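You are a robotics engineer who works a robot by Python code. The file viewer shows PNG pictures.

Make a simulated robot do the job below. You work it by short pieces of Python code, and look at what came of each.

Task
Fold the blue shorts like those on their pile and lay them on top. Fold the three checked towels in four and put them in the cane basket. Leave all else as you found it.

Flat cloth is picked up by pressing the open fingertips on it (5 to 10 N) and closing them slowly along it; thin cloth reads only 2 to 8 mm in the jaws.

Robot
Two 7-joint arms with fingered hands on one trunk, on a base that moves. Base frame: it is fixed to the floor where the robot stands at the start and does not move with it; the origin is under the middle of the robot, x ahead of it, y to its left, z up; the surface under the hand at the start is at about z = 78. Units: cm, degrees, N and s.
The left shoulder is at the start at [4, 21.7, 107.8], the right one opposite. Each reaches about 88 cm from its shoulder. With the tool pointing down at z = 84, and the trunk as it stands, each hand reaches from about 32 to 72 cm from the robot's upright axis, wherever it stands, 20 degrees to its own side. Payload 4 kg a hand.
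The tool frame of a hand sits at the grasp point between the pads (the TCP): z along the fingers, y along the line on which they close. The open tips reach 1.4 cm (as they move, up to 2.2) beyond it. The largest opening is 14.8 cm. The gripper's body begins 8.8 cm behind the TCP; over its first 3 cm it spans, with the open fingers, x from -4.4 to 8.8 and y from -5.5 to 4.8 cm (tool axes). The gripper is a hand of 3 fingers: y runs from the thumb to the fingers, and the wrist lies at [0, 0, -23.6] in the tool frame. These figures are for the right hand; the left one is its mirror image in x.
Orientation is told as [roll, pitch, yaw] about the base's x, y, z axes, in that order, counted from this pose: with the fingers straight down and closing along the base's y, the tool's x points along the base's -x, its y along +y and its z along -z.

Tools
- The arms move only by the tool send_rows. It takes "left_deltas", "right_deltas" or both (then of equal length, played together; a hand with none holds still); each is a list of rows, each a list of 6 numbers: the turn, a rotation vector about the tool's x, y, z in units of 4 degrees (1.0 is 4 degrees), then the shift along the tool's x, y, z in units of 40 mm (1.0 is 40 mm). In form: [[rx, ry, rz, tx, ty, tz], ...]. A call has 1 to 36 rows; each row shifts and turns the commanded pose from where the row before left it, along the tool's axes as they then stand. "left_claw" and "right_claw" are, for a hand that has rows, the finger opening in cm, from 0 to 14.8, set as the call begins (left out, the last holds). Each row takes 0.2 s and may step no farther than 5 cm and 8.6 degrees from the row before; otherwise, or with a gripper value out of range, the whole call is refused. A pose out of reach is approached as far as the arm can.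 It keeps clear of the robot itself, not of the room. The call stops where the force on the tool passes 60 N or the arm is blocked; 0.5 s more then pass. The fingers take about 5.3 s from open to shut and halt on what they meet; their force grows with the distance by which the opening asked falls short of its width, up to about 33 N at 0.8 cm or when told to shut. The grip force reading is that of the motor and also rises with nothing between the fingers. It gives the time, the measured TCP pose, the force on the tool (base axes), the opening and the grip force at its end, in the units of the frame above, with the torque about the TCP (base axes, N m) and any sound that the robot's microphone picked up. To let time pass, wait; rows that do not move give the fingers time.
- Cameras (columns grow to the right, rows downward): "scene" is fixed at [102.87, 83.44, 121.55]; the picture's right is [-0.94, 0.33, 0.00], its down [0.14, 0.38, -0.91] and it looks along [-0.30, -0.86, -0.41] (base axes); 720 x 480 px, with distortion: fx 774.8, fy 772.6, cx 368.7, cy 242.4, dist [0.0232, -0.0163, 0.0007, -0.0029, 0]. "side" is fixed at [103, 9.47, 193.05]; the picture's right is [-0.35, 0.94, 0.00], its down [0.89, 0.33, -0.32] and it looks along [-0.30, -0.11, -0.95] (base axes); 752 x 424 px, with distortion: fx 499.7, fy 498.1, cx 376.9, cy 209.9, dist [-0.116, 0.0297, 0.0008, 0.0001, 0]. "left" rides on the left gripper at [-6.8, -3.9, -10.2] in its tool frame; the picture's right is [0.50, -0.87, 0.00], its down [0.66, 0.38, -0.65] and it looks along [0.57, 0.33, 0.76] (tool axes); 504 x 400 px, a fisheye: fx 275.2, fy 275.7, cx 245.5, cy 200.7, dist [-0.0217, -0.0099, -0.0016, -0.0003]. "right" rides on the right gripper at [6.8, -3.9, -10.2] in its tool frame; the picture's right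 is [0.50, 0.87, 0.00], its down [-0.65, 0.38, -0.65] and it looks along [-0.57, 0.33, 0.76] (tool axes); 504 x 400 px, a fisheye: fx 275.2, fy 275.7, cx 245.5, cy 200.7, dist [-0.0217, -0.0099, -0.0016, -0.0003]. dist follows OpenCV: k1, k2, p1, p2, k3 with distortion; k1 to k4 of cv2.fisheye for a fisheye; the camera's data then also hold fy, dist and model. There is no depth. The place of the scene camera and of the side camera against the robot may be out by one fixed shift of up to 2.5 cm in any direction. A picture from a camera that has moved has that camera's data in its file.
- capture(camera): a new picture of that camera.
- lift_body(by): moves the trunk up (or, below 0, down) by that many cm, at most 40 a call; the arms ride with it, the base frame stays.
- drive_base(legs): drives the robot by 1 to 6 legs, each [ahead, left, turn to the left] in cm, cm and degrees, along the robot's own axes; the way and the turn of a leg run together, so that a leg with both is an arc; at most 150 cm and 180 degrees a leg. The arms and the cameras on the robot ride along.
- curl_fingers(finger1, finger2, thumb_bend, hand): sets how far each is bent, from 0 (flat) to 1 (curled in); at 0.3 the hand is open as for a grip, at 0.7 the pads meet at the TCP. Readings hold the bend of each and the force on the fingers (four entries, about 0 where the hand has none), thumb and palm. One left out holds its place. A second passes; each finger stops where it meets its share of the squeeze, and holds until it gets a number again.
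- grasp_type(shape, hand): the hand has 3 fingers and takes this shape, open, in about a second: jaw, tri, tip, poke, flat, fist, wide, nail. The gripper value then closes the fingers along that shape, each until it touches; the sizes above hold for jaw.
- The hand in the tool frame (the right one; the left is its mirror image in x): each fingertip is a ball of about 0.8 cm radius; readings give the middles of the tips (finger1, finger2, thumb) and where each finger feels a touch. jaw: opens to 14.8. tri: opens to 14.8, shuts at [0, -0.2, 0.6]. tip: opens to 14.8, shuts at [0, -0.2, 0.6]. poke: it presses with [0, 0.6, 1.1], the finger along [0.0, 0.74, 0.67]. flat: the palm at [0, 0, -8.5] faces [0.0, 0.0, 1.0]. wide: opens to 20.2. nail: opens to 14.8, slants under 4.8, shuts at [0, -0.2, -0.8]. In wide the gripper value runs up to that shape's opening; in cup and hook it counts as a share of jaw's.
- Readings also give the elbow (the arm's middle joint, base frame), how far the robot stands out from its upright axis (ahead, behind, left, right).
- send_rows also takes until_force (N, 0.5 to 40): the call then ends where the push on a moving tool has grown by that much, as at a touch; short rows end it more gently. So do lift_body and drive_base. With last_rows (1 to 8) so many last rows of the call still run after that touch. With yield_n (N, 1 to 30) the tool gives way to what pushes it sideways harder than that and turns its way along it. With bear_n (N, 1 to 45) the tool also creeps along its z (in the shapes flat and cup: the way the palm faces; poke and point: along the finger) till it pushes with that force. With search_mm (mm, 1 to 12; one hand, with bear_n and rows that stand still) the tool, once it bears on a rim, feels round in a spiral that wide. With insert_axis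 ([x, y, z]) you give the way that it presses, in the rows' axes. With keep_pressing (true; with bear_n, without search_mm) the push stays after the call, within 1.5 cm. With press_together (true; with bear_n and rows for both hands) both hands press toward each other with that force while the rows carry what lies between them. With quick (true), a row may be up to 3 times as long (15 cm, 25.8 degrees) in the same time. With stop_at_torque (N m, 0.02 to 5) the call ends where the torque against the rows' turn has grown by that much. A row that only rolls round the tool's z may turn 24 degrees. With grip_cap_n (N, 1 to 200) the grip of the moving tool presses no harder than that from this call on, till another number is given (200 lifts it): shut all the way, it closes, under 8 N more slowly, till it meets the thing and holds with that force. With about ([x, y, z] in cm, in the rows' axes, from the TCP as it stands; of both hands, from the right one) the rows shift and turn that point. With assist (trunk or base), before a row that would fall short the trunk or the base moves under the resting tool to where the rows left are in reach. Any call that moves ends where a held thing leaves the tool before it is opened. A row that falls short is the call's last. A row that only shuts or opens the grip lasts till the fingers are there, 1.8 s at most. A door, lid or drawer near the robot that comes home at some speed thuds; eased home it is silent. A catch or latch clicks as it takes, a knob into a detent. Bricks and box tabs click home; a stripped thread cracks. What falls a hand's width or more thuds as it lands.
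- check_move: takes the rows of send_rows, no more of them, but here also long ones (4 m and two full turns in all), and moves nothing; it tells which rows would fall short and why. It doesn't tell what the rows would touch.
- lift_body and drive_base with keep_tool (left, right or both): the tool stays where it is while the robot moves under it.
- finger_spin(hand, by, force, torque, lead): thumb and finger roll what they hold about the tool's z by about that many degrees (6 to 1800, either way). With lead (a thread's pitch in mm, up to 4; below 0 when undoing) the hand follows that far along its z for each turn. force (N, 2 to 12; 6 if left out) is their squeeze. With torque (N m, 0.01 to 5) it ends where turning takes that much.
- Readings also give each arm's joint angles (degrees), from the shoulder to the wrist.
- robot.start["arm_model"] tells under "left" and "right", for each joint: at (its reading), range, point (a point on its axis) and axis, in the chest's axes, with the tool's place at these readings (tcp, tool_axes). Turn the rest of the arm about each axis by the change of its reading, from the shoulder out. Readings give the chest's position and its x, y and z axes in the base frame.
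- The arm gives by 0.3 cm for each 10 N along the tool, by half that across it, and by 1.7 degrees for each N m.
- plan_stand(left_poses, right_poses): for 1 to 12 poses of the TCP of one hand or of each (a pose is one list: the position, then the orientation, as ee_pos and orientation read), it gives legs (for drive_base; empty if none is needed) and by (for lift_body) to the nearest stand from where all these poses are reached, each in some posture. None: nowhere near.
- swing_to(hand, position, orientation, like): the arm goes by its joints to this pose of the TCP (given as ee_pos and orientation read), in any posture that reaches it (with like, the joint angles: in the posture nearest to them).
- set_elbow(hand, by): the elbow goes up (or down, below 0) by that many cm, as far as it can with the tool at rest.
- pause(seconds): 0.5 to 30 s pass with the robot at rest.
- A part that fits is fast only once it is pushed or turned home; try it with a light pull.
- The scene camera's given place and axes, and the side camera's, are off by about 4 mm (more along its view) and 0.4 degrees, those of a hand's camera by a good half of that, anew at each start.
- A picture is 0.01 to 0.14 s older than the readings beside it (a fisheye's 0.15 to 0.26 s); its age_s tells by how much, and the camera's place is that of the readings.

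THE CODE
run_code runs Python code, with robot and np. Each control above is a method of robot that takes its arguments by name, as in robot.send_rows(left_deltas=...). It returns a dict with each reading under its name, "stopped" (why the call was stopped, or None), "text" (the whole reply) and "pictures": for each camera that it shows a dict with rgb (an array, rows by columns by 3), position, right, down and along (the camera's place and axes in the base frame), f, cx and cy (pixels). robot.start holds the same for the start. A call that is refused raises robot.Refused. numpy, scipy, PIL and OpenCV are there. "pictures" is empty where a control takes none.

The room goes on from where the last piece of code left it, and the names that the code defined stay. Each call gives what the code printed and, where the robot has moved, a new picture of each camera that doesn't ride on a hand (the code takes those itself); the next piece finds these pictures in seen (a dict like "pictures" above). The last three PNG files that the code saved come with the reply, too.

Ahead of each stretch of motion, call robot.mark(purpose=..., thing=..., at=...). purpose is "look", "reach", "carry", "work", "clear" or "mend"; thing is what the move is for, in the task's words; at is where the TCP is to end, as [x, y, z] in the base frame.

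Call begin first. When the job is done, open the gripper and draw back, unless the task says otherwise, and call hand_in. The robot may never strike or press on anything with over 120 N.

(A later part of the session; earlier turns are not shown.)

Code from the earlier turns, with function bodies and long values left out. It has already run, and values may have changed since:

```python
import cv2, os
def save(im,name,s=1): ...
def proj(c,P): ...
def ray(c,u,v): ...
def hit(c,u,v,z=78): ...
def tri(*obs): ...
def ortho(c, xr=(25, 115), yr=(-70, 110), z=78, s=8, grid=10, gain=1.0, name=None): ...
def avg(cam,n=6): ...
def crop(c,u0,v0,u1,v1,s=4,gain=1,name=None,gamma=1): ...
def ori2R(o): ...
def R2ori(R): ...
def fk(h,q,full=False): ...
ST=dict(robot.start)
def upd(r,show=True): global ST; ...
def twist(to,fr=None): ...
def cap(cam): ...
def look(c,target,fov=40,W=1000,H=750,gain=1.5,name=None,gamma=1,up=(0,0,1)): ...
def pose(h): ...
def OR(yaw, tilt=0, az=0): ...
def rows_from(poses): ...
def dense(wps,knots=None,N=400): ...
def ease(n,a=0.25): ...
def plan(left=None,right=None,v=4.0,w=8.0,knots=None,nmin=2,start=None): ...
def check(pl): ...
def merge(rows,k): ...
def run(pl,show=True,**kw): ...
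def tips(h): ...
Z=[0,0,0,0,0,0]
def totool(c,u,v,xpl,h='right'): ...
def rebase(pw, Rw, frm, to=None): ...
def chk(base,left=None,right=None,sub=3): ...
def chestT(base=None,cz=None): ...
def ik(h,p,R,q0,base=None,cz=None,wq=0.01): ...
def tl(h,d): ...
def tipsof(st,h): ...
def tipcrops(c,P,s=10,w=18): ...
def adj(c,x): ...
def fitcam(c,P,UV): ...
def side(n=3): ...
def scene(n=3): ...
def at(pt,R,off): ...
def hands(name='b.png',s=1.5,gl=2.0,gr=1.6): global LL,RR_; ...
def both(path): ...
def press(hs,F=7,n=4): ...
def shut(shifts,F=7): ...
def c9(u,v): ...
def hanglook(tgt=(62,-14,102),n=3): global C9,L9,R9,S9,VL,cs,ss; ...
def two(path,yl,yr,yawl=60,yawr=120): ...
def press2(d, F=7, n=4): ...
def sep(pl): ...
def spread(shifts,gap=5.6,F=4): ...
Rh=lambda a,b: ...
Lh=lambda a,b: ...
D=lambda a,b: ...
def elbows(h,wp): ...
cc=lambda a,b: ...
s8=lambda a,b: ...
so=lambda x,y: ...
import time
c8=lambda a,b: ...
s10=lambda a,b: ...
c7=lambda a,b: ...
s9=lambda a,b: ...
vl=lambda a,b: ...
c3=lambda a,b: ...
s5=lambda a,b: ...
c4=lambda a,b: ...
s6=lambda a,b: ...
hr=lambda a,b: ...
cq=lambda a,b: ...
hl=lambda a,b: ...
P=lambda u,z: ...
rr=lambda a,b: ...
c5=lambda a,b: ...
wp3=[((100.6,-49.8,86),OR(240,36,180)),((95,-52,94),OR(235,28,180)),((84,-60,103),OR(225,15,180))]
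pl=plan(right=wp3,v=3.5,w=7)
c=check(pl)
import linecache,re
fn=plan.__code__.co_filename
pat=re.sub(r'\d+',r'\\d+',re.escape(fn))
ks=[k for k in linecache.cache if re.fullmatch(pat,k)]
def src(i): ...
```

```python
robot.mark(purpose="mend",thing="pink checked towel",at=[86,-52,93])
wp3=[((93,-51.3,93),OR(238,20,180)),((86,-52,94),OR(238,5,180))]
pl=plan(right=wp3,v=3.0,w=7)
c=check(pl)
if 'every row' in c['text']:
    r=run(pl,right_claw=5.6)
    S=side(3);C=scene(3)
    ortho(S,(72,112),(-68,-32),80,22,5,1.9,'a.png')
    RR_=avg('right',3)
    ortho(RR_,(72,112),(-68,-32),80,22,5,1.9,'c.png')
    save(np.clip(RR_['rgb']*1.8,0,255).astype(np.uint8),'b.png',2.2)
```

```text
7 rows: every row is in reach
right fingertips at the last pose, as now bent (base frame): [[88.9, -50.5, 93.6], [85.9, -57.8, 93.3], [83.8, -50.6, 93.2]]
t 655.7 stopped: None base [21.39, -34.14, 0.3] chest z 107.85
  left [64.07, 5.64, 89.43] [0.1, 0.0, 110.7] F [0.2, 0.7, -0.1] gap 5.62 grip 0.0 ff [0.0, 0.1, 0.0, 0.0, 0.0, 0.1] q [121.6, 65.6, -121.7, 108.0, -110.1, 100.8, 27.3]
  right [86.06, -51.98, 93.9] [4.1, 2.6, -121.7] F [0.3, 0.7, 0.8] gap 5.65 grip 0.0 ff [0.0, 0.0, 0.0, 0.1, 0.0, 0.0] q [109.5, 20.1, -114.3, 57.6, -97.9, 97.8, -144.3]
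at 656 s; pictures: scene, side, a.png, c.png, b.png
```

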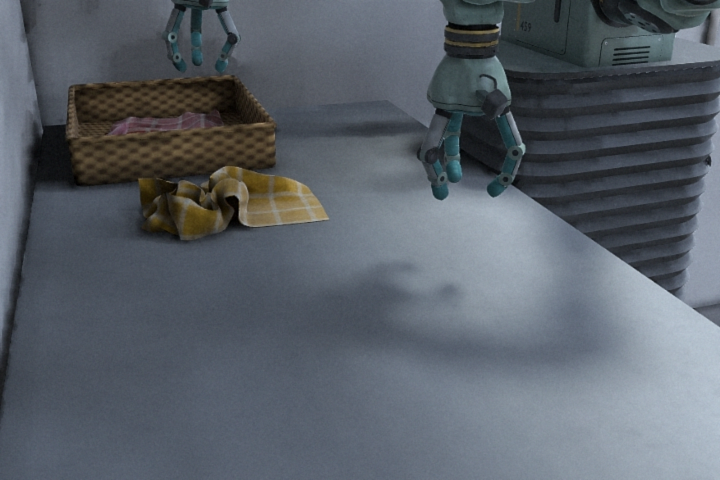

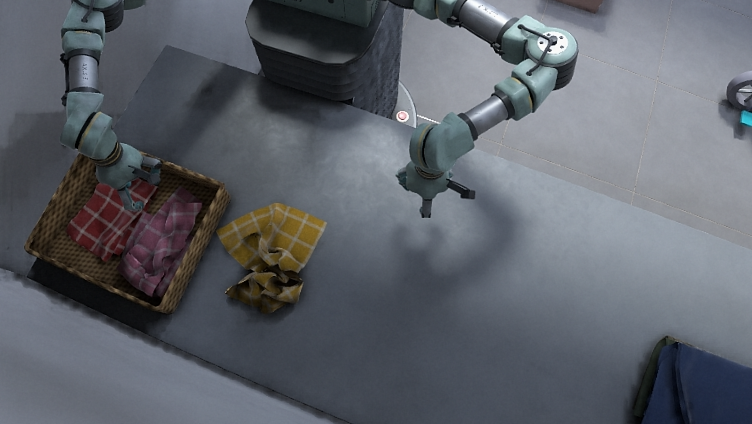

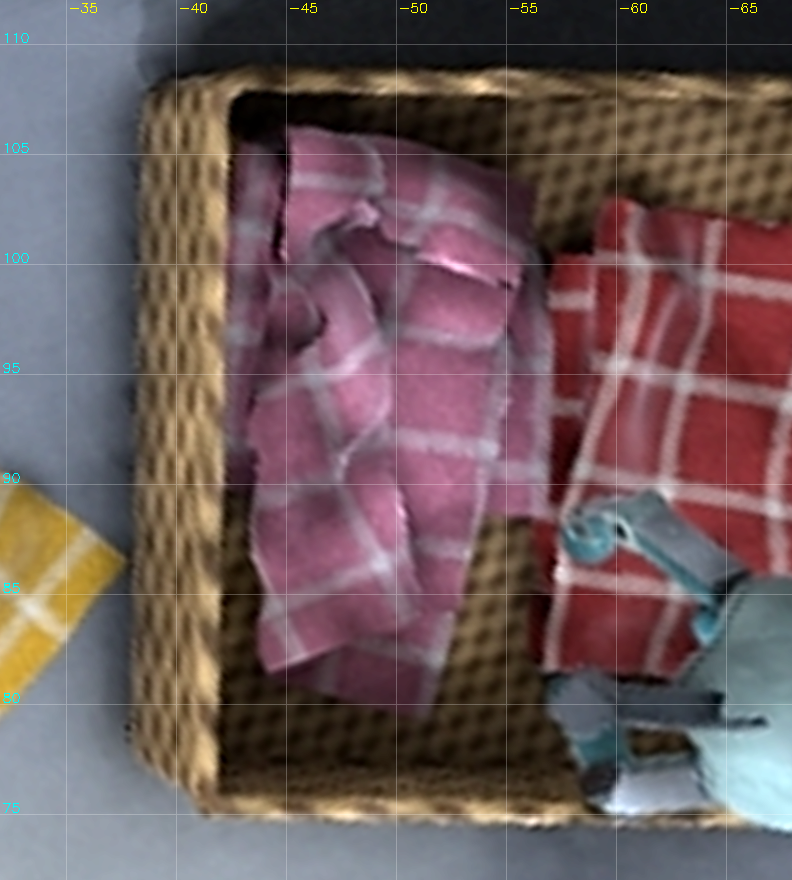

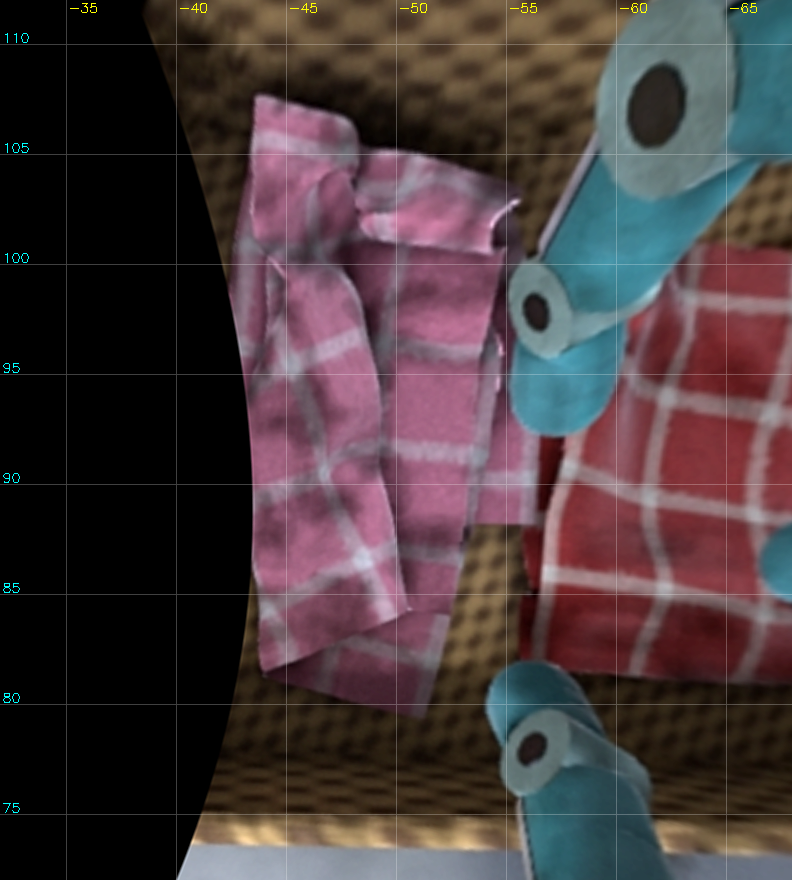

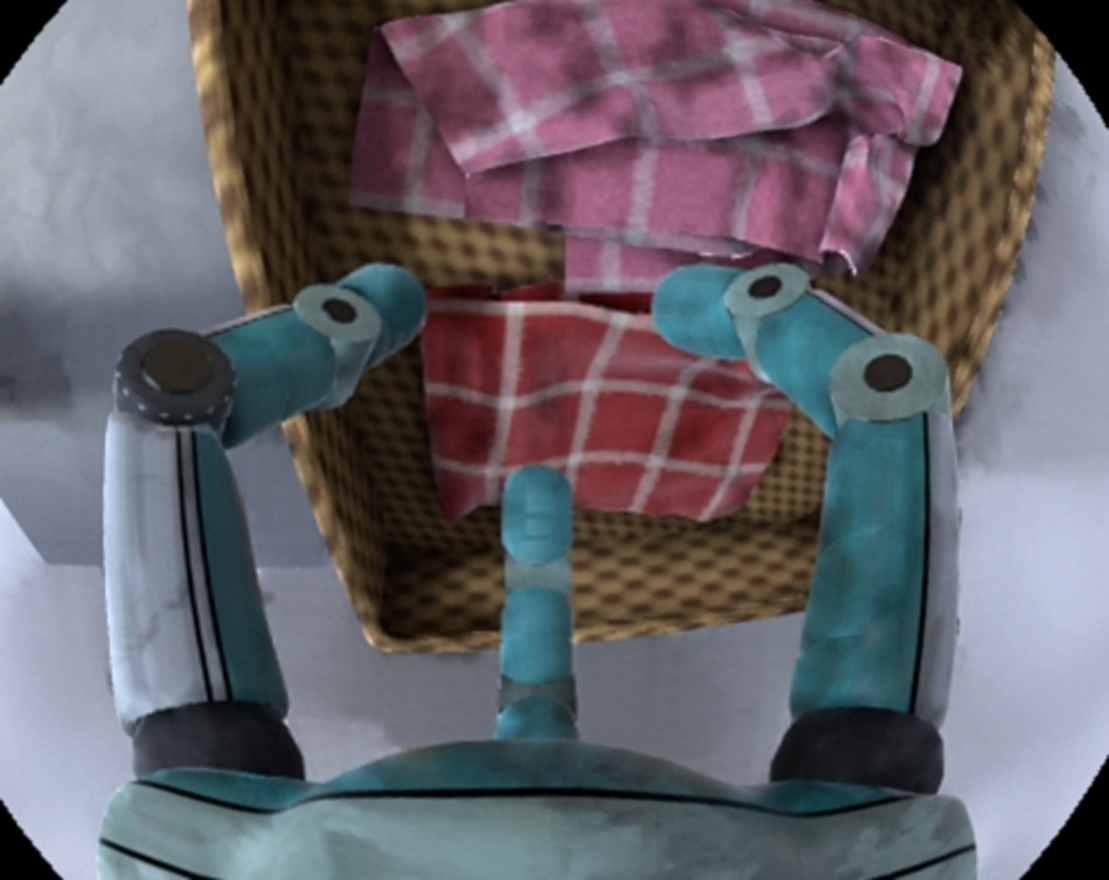

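```python
robot.mark(purpose="mend",thing="corner of the pink checked towel",at=[82.7,-49,80.3])
wp3=[((84.5,-50.3,89.5),OR(220,2,180)),((83.0,-49.1,84.2),OR(204))]
pl=plan(right=wp3,v=2.2,w=7)
c=check(pl)
if 'every row' in c['text']:
    r=run(pl,right_claw=4.2)
    r=upd(robot.curl_fingers(finger1=0.15,hand='right'));print(ST['right_bend'],ST['right_fingertips'],tips('right'))
    RR_=avg('right',3)
    im=ortho(RR_,(74,92),(-58,-40),79.1,48,1,2.2)
    for t in tips('right'): cv2.circle(im,(int((-40-t[1])*48),int((92-t[0])*48)),12,(255,255,0),2)
    save(im,'a.png')
    save(np.clip(RR_['rgb']*2,0,255).astype(np.uint8),'b.png',2.2)
    C=scene(3);crop(C,130,0,290,160,6,1.8,'c.png')
```

```text
7 rows: every row is in reach
right fingertips at the last pose, as now bent (base frame): [[86.6, -49.5, 83.7], [80.9, -52.0, 83.6], [81.6, -45.8, 83.6]]
t 657.7 stopped: None base [21.39, -34.13, 0.3] chest z 107.85
  left [64.06, 5.64, 89.44] [0.1, 0.0, 110.7] F [0.0, 0.7, -0.7] gap 5.62 grip 0.1 ff [0.0, 0.0, 0.0, 0.1, 0.0, 0.0] q [121.6, 65.6, -121.7, 108.1, -110.1, 100.9, 27.3]
  right [83.0, -49.12, 84.2] [0.0, 0.2, -156.1] F [-1.2, 0.6, 0.4] gap 4.23 grip 0.0 ff [0.0, 0.0, 0.1, 0.1, 0.0, 0.0] q [100.5, 20.2, -112.6, 64.8, -100.2, 92.0, -99.9]
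t 659.0 stopped: None base [21.39, -34.14, 0.3] chest z 107.85
  left [64.06, 5.64, 89.44] [0.1, 0.0, 110.7] F [0.7, 0.6, -0.8] gap 5.62 grip 0.1 ff [0.0, 0.0, 0.0, 0.1, 0.0, 0.0] q [121.6, 65.6, -121.7, 108.1, -110.1, 100.8, 27.3]
  right [83.0, -49.13, 84.21] [0.0, 0.3, -156.0] F [-1.2, 0.8, 0.5] gap 9.43 grip 0.0 ff [0.0, 0.0, 0.1, 0.0, 0.0, 0.1] q [100.5, 20.2, -112.6, 64.8, -100.2, 92.0, -99.9]
[0.22, 0.59, 0.58] [[8.01, 4.61, -0.05], [-2.5, 1.51, 0.56], [0.05, -2.91, 0.57]] [[ 92.19 -50.08  84.3 ]
 [ 81.33 -51.53  83.64]
 [ 81.86 -46.45  83.64]]
at 659 s; pictures: scene, side, a.png, b.png, c.png
```

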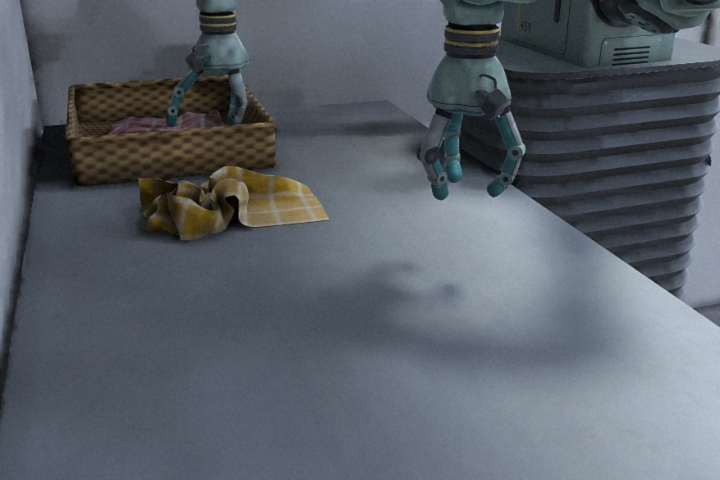

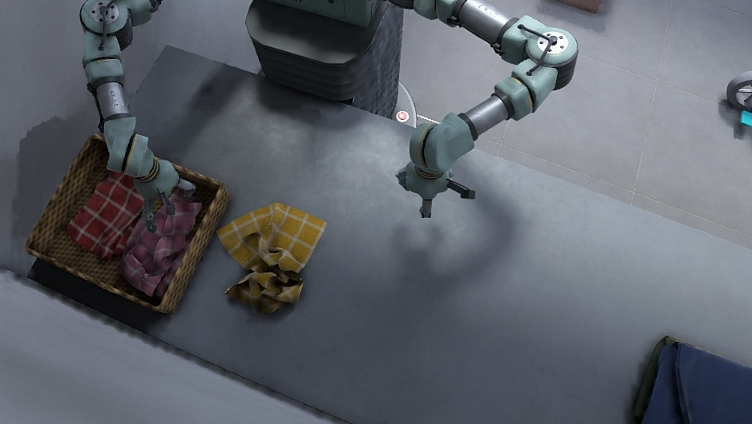

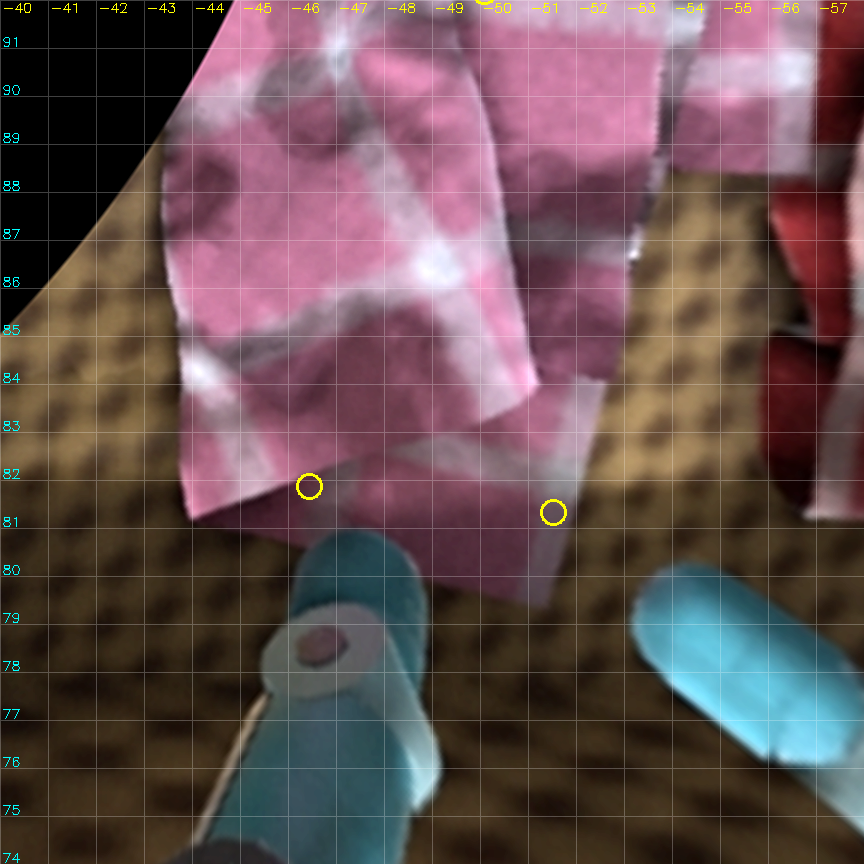

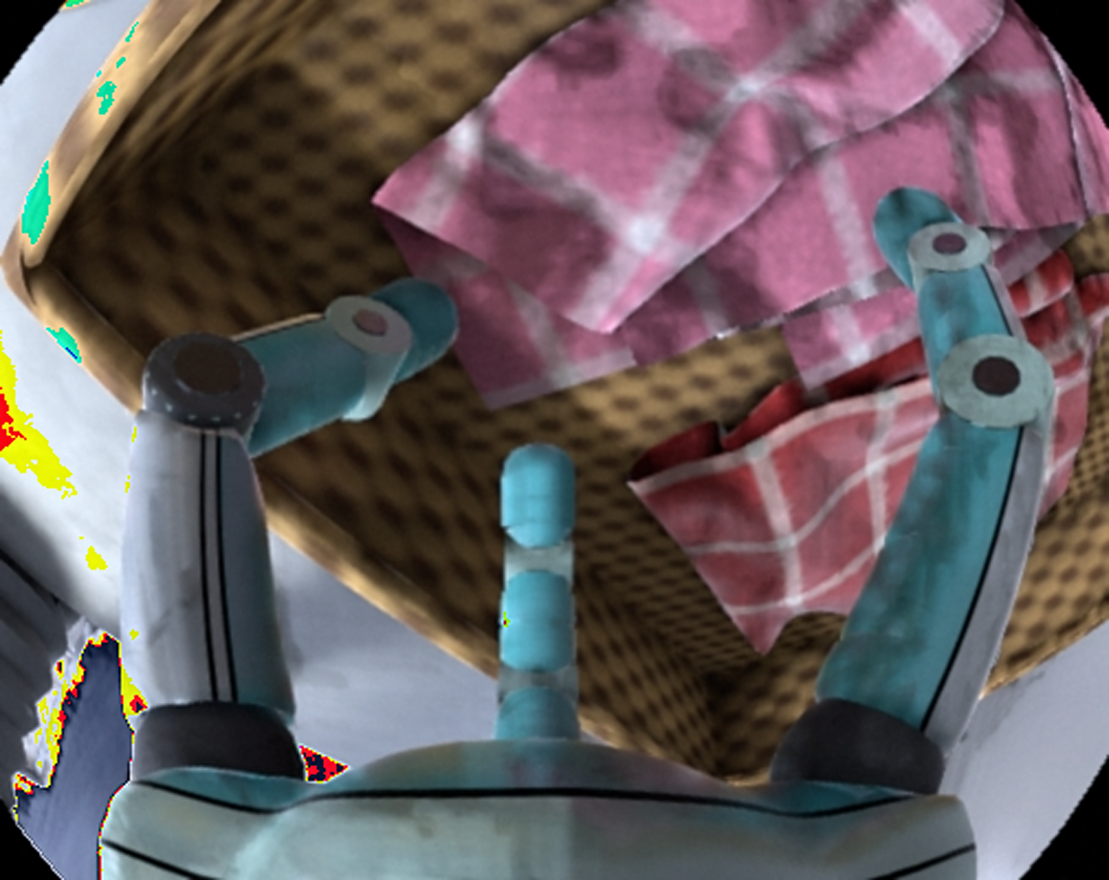

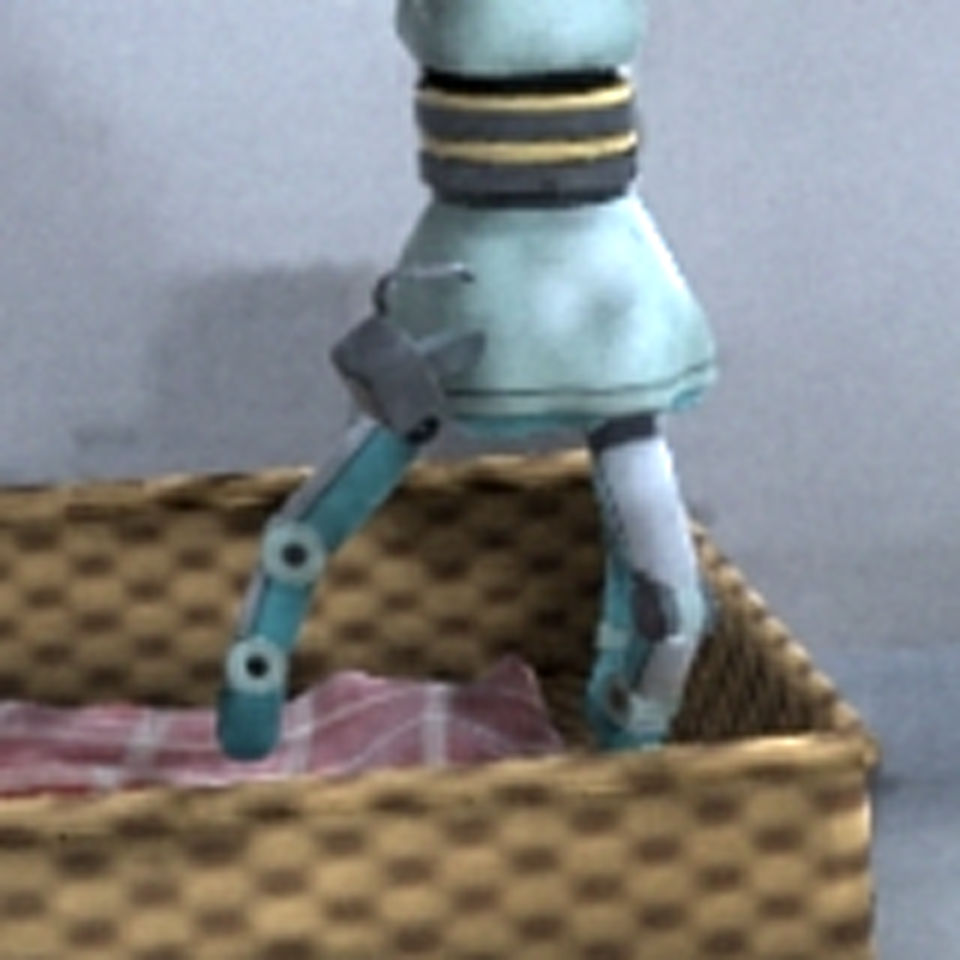

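```python
r=upd(robot.send_rows(right_deltas=[tl('right',(-0.17,0.02,-0.95))]*3+[Z],until_force=5))
print(ST['right_bend'],tips('right'))
if not r['stopped']:
    r=upd(robot.send_rows(right_deltas=[tl('right',(0,0,-0.25))]*3+[Z]*3,bear_n=8,keep_pressing=True))
    print(ST['right_bend'],tips('right'),ST['right_wrist_torque'])
```

```text
t 660.9 stopped: None base [21.39, -34.14, 0.3] chest z 107.85
  left [64.06, 5.64, 89.44] [0.1, 0.0, 110.7] F [0.6, 1.2, -0.4] gap 5.62 grip 0.0 ff [0.0, 0.0, 0.0, 0.0, 0.1, 0.1] q [121.6, 65.6, -121.7, 108.1, -110.1, 100.8, 27.3]
  right [82.49, -49.02, 81.34] [0.0, 0.3, -156.1] F [-0.6, 0.4, 0.9] gap 10.13 grip 0.0 ff [0.0, 0.0, 0.0, 0.0, 0.0, 0.0] q [97.9, 20.7, -112.5, 66.4, -101.3, 88.9, -97.1]
[0.15, 0.59, 0.59] [[ 92.43 -50.05  81.68]
 [ 80.82 -51.41  80.77]
 [ 81.36 -46.34  80.77]]
t 662.5 stopped: None base [21.39, -34.14, 0.3] chest z 107.85
  left [64.04, 5.64, 89.44] [0.1, 0.0, 110.7] F [0.7, 0.4, -0.7] gap 5.62 grip 0.0 ff [0.1, 0.0, 0.0, 0.1, 0.0, 0.1] q [121.5, 65.4, -121.7, 107.9, -110.1, 100.8, 27.2]
  right [82.47, -49.01, 79.99] [0.0, 0.1, -156.1] F [-1.1, -0.4, 8.3] gap 10.13 grip 0.1 ff [0.0, 0.0, 0.0, 0.0, 0.0, 0.0] q [96.4, 20.3, -112.6, 65.5, -101.5, 87.9, -96.9]
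[0.15, 0.59, 0.58] [[ 92.41 -50.04  80.3 ]
 [ 80.76 -51.4   79.55]
 [ 81.34 -46.33  79.42]] [-0.11, 0.08, 0.02]
at 662 s; pictures: scene, side
```

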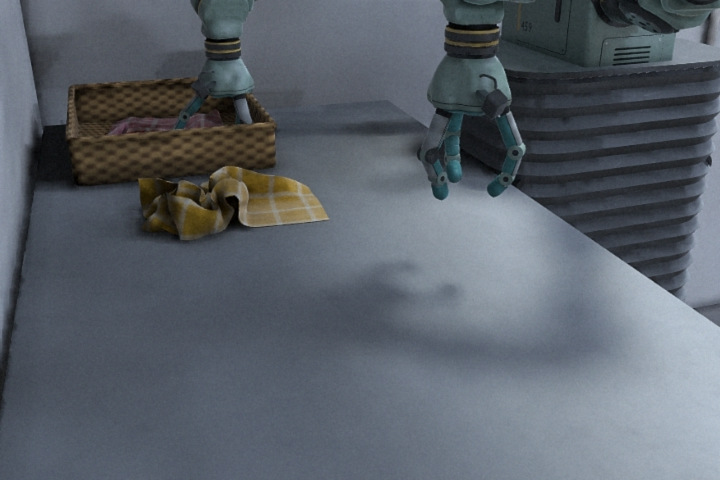

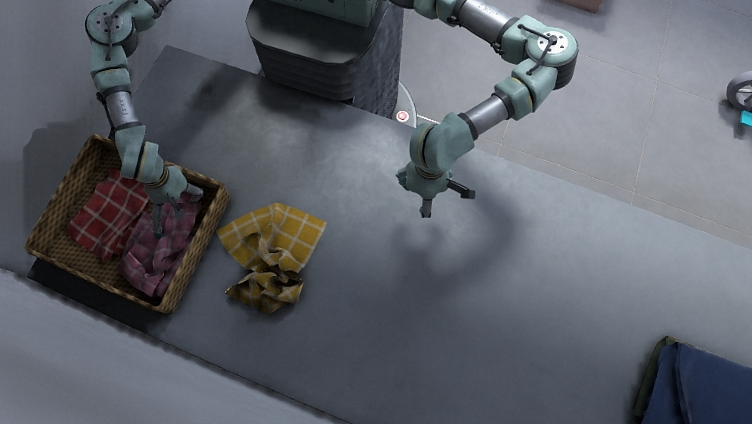

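```python
r=upd(robot.curl_fingers(finger2=0.76,thumb_bend=0.76,hand='right'));print(ST['right_bend'],ST['right_fingertips'],tips('right'))
RR_=avg('right',3)
save(np.clip(RR_['rgb']*2.0,0,255).astype(np.uint8),'b.png',2.2)
look(RR_,(82.5,-49,80),50,W=900,H=750,gain=2.2,name='a.png')
```

```text
t 663.4 stopped: None base [21.39, -34.13, 0.3] chest z 107.85
  left [64.02, 5.66, 89.46] [0.1, 0.0, 110.7] F [0.6, 0.8, -0.5] gap 5.62 grip 0.1 ff [0.0, 0.1, 0.1, 0.0, 0.0, 0.0] q [121.6, 65.5, -121.7, 108.0, -110.1, 100.8, 27.3]
  right [82.49, -48.97, 79.9] [0.0, 0.2, -156.1] F [-1.4, 0.8, 5.8] gap 8.71 grip 0.1 ff [0.0, 0.0, 0.0, 0.0, 0.0, 0.1] q [96.3, 20.4, -112.6, 65.7, -101.6, 87.7, -96.7]
[0.15, 0.68, 0.71] [[8.67, 4.97, -0.29], [-0.99, 0.73, 0.34], [-0.03, -0.45, 0.39]] [[ 92.43 -50.    80.22]
 [ 81.88 -50.04  79.56]
 [ 82.28 -48.57  79.51]]
at 663 s; pictures: scene, side, b.png, a.png
```

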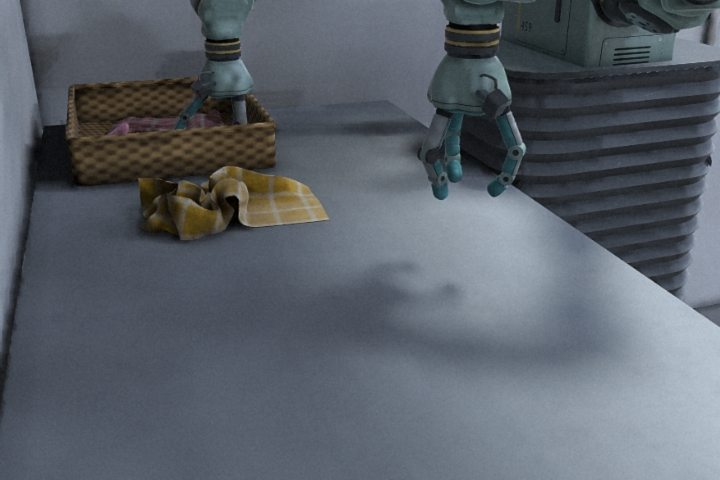

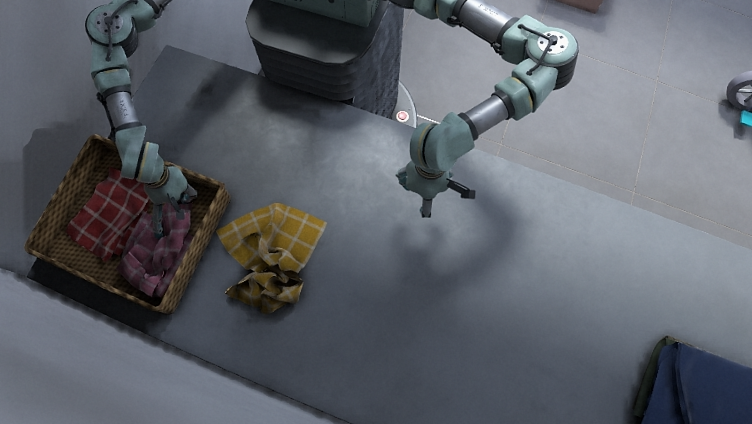

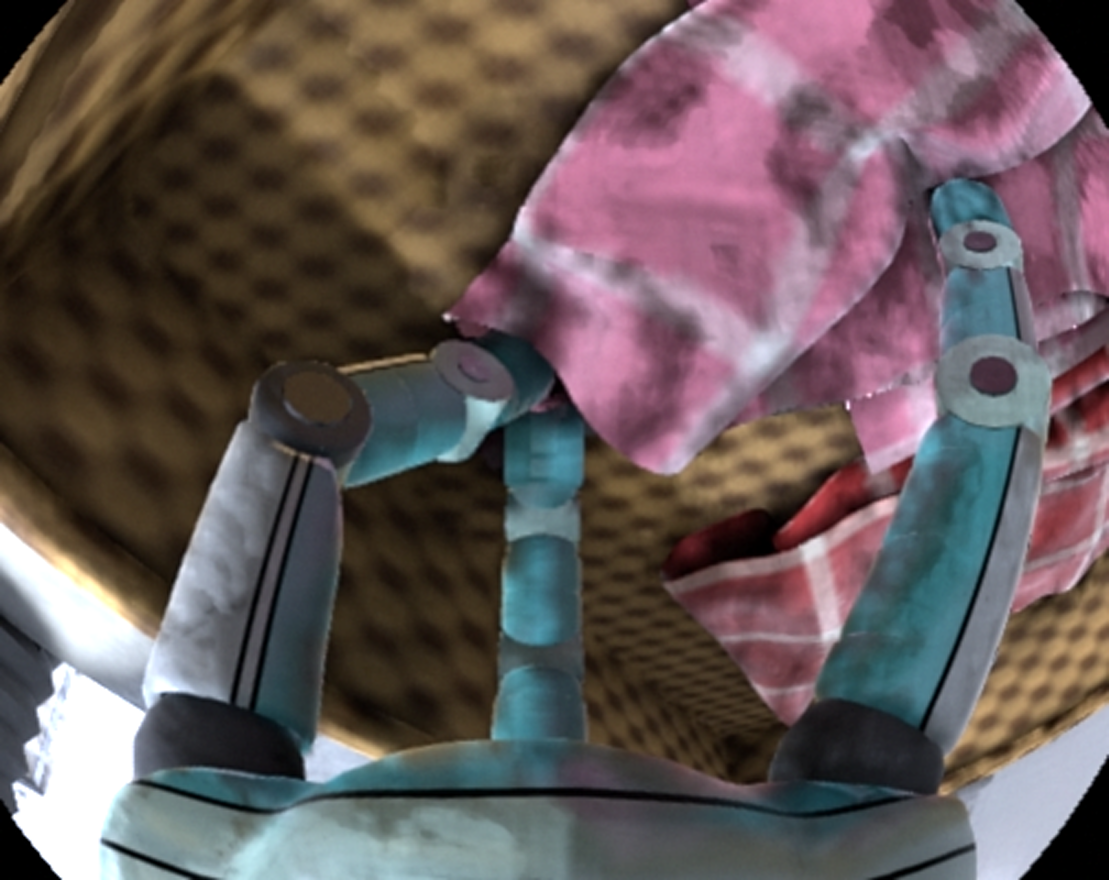

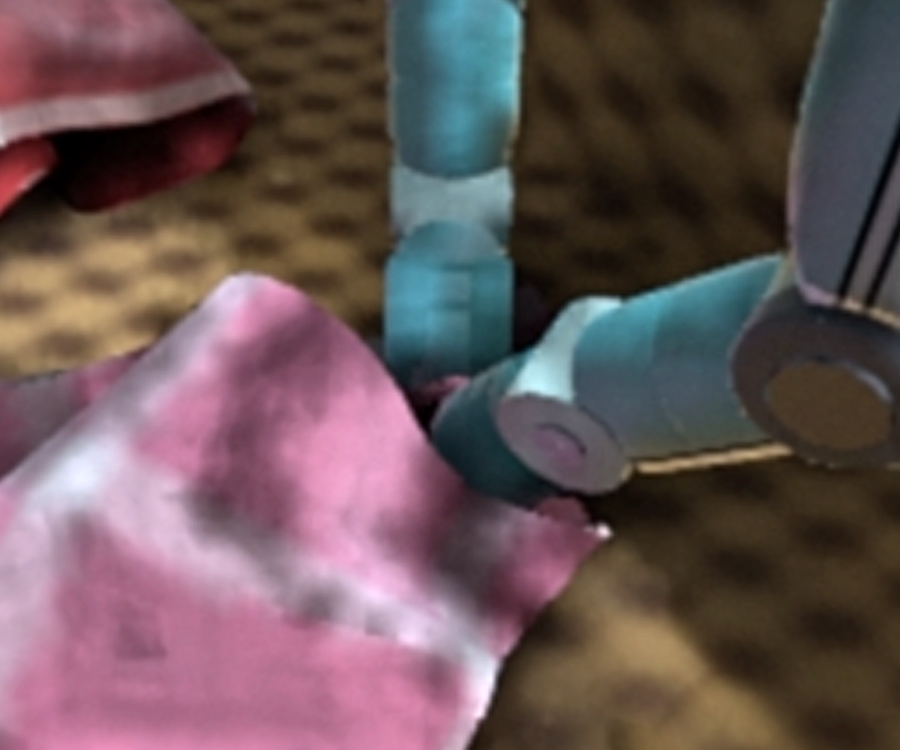

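```python
robot.mark(purpose="mend",thing="pink checked towel",at=[86,-48,124])
pl=plan(right=[((82.8,-48.9,83.5),OR(204)),((85,-48,92),OR(200,3,180))],v=1.8)
r=run(pl)
RR_=avg('right',2)
save(np.clip(RR_['rgb']*1.8,0,255).astype(np.uint8),'b.png',2.2)
C=scene(2);crop(C,110,0,290,170,6,1.8,'c.png')
```

```text
t 665.7 stopped: None base [21.39, -34.13, 0.3] chest z 107.85
  left [64.06, 5.65, 89.43] [0.1, 0.0, 110.7] F [0.9, 0.5, -0.2] gap 5.62 grip 0.1 ff [0.0, 0.0, 0.0, 0.0, 0.0, 0.0] q [121.6, 65.5, -121.7, 108.1, -110.1, 100.9, 27.3]
  right [85.03, -48.01, 91.73] [1.2, 2.4, -160.0] F [-0.6, -0.5, -0.3] gap 8.71 grip 0.0 ff [0.1, 0.0, 0.0, 0.0, 0.0, 0.1] q [107.0, 16.4, -112.9, 57.9, -98.8, 98.4, -102.1]
at 666 s; pictures: scene, side, b.png, c.png
```

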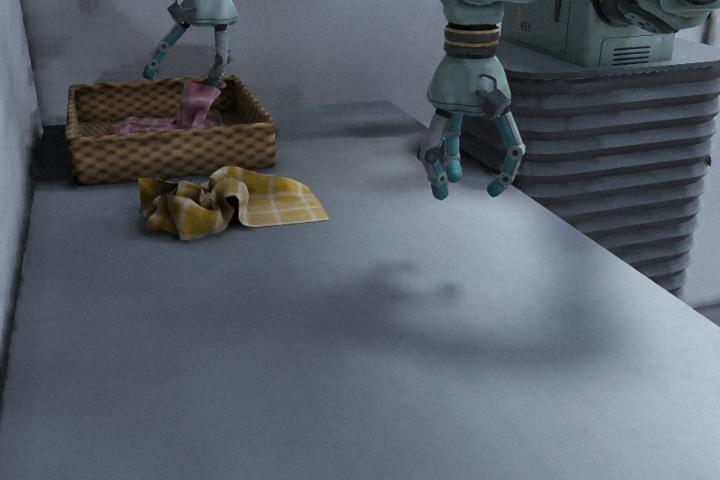

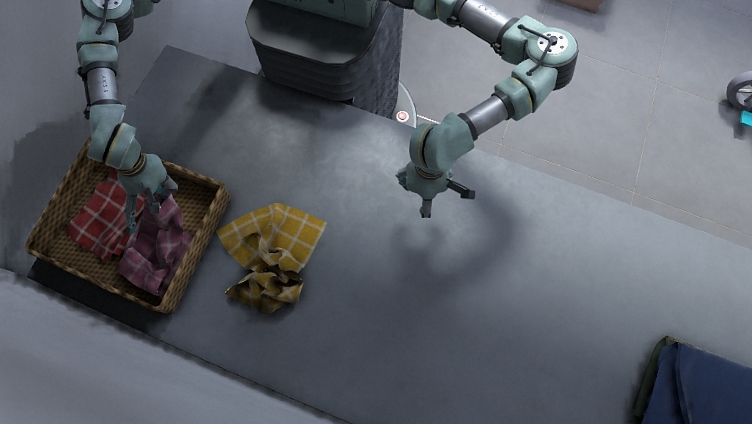

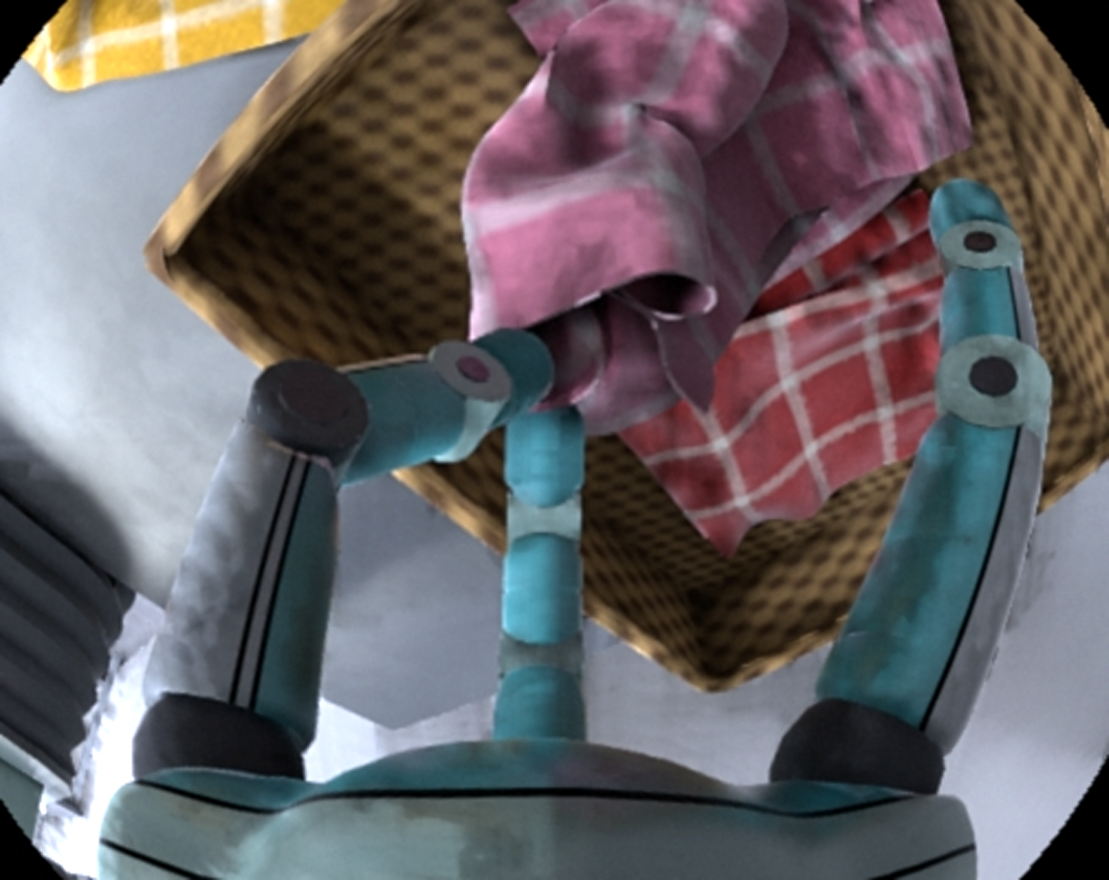

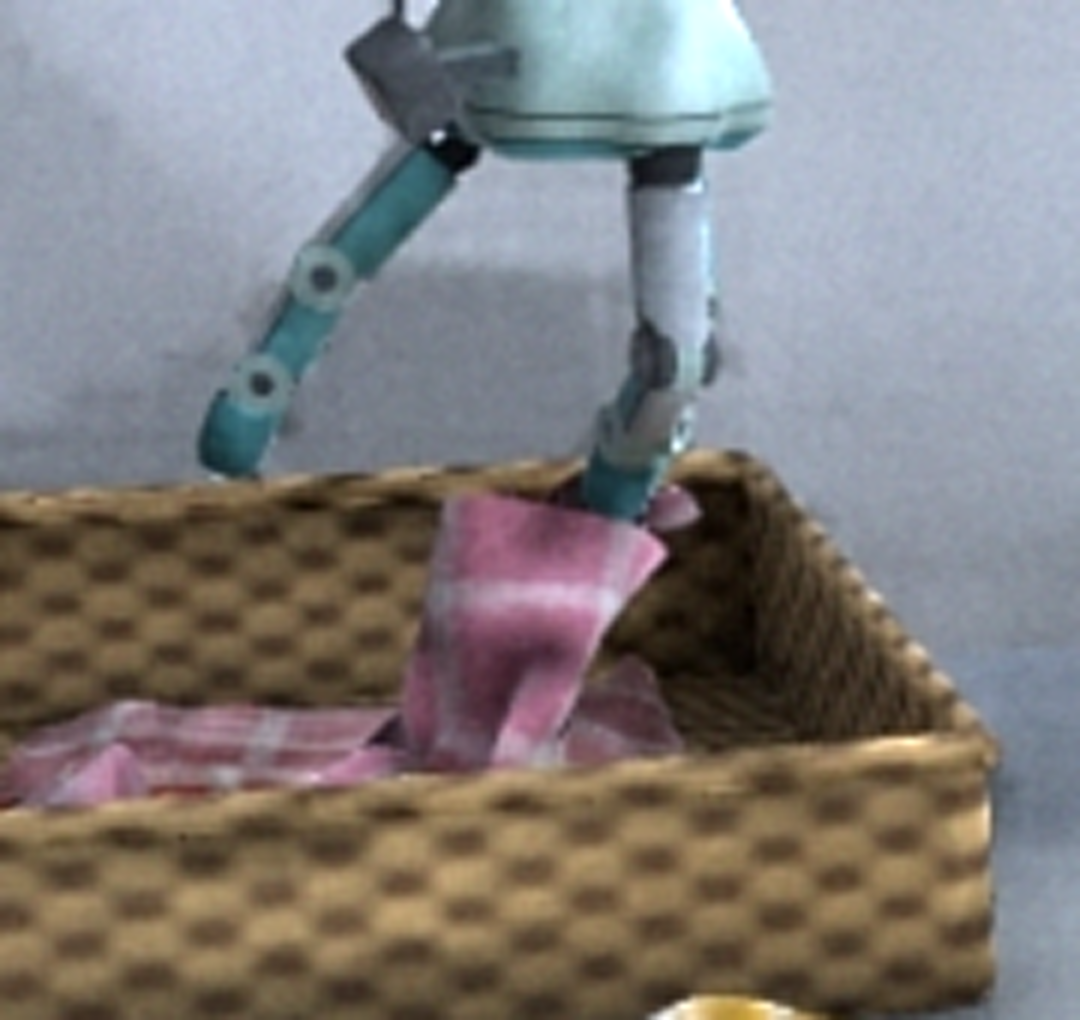

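```python
wpr=[((85,-46.5,106),OR(195,14,185)),((81,-45,123),OR(180,30,190)),((73,-43,136),OR(160,36,200)),((65,-39.5,136.5),OR(135,26,220))]
pl=plan(right=wpr,v=3.0,w=6)
c=check(pl);elbows('right',wpr)
if 'every row' in c['text']:
    r=run(pl)
    S=side(3);ortho(S,(50,114),(-82,-10),80,12,5,1.7,'a.png')
    C=scene(2);crop(C,110,0,420,200,4,1.8,'c.png')
    RR_=avg('right',2);save(np.clip(RR_['rgb']*1.6,0,255).astype(np.uint8),'b.png',2)
```

```text
32 rows: every row is in reach
right fingertips at the last pose, as now bent (base frame): [[67.5, -49.1, 134.8], [63.7, -39.4, 135.6], [65.2, -39.2, 136.3]]
[ 85.  -46.5 106. ] err 0.00 elbow [ 57.1 -63.5 124.9]
[ 81 -45 123] err 0.00 elbow [ 51.  -65.1 132.7]
[ 73 -43 136] err 0.00 elbow [ 45.1 -64.  137.9]
[ 65.  -39.5 136.5] err 0.00 elbow [ 43.6 -62.2 139.2]
t 672.9 stopped: None base [21.39, -34.14, 0.3] chest z 107.85
  left [64.06, 5.64, 89.44] [0.1, 0.0, 110.7] F [0.7, 0.7, -0.2] gap 5.62 grip 0.1 ff [0.0, 0.1, 0.0, 0.0, 0.1, 0.0] q [121.5, 65.4, -121.7, 107.8, -110.0, 100.8, 27.2]
  right [64.73, -39.66, 136.42] [-26.3, 2.5, 134.6] F [-0.4, 0.8, 0.7] gap 8.73 grip 0.0 ff [0.0, 0.1, 0.1, 0.0, 0.1, 0.0] q [151.5, 16.1, -98.4, 57.7, -90.6, 125.7, -37.1]
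at 674 s; pictures: scene, side, a.png, c.png, b.png
```

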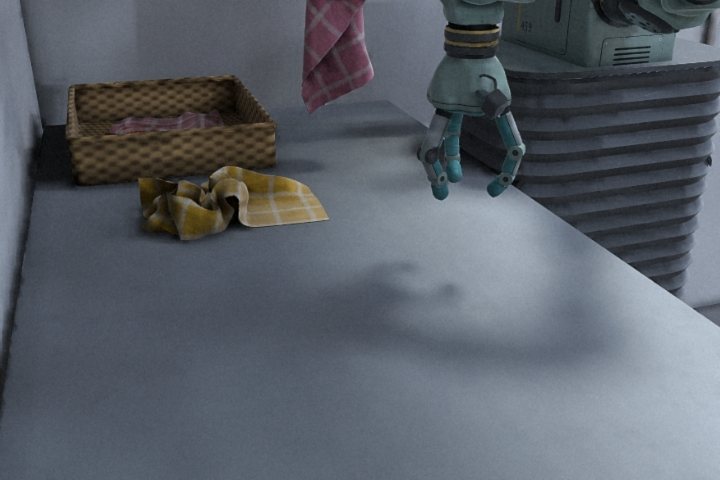

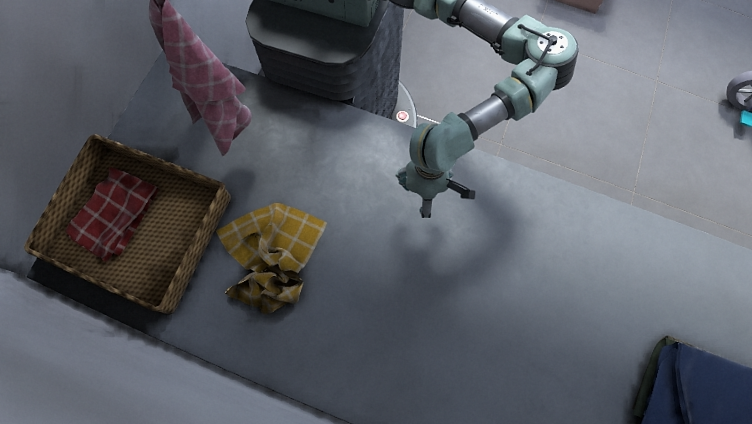

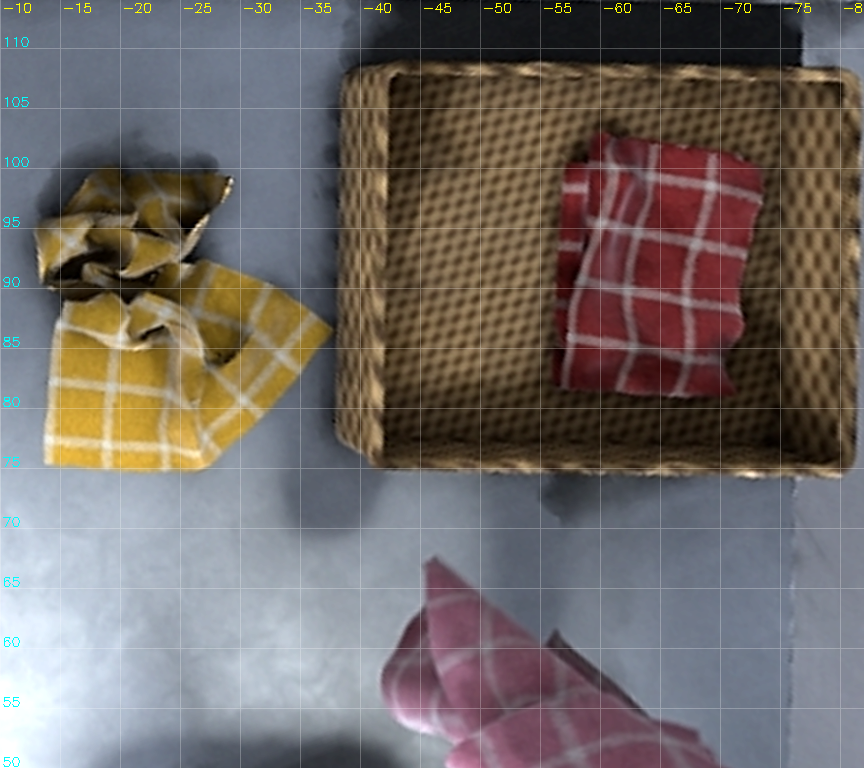

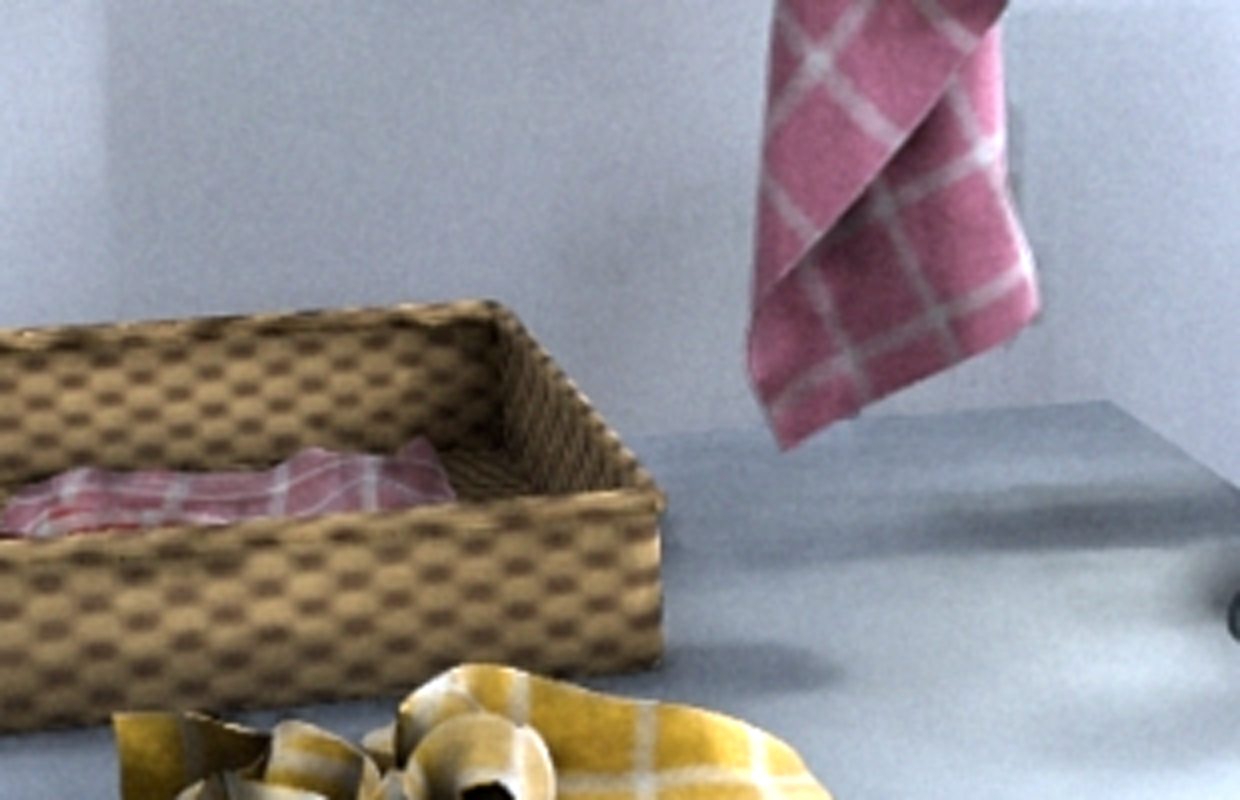

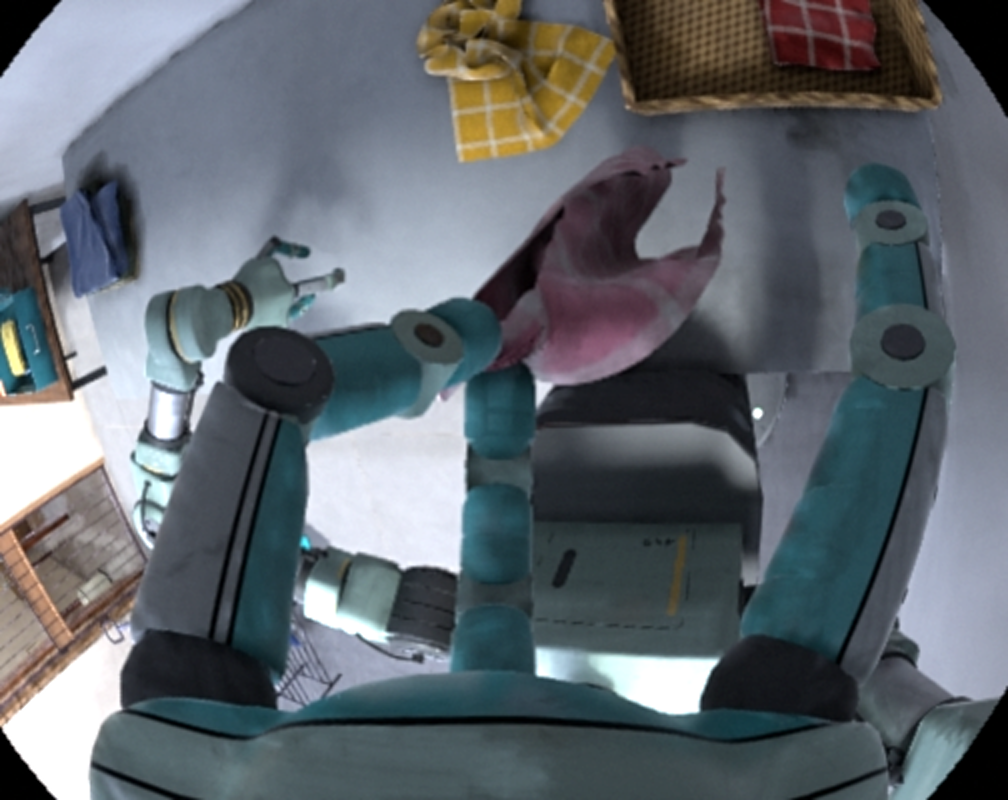

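```python
robot.mark(purpose="mend",thing="pink checked towel",at=[60,-6,136.4])
r=upd(robot.drive_base(legs=[twist((16.5,-1,0))]))
time.sleep(2.2)
p=pose('right')[0]
C9=scene(3);S9=side(3)
u,v=proj(C9,np.array([p[0],p[1],95]));u1=int(u-80);print(u,v)
u,v=proj(S9,np.array([p[0],p[1],95]));u0=int(u-70);v0=int(max(0,v-90));print(u0,v0)
save(np.hstack([crop(C9,u1,0,u1+160,200,4.5,1.8),crop(S9,u0,v0,u0+140,v0+150,6,1.7)]),'c.png')
cs=lambda a,b:(C9,u1+(a+.5)/4.5-.5,(b+.5)/4.5-.5)
ss=lambda a,b:(S9,u0+(a-720+.5)/6-.5,v0+(b+.5)/6-.5)
RR_=avg('right',2);save(np.clip(RR_['rgb']*1.6,0,255).astype(np.uint8),'b.png',2)
```

```text
t 677.6 stopped: None base [15.54, -0.47, 0.0] chest z 107.85
  left [59.32, 38.64, 89.46] [0.1, 0.0, 110.2] F [0.4, 0.0, -0.6] gap 5.62 grip 0.0 ff [0.1, 0.0, 0.0, 0.0, 0.1, 0.1] q [121.5, 65.4, -121.7, 107.8, -110.0, 100.8, 27.3]
  right [59.56, -6.73, 136.4] [-26.3, 2.3, 134.0] F [0.4, 0.1, 1.2] gap 8.73 grip 0.1 ff [0.1, 0.1, 0.0, 0.0, 0.0, 0.0] q [151.5, 16.3, -98.4, 57.8, -90.6, 125.6, -37.0]
454.9457926298668 105.84790828253503
307 57
at 681 s; pictures: scene, side, c.png, b.png
```

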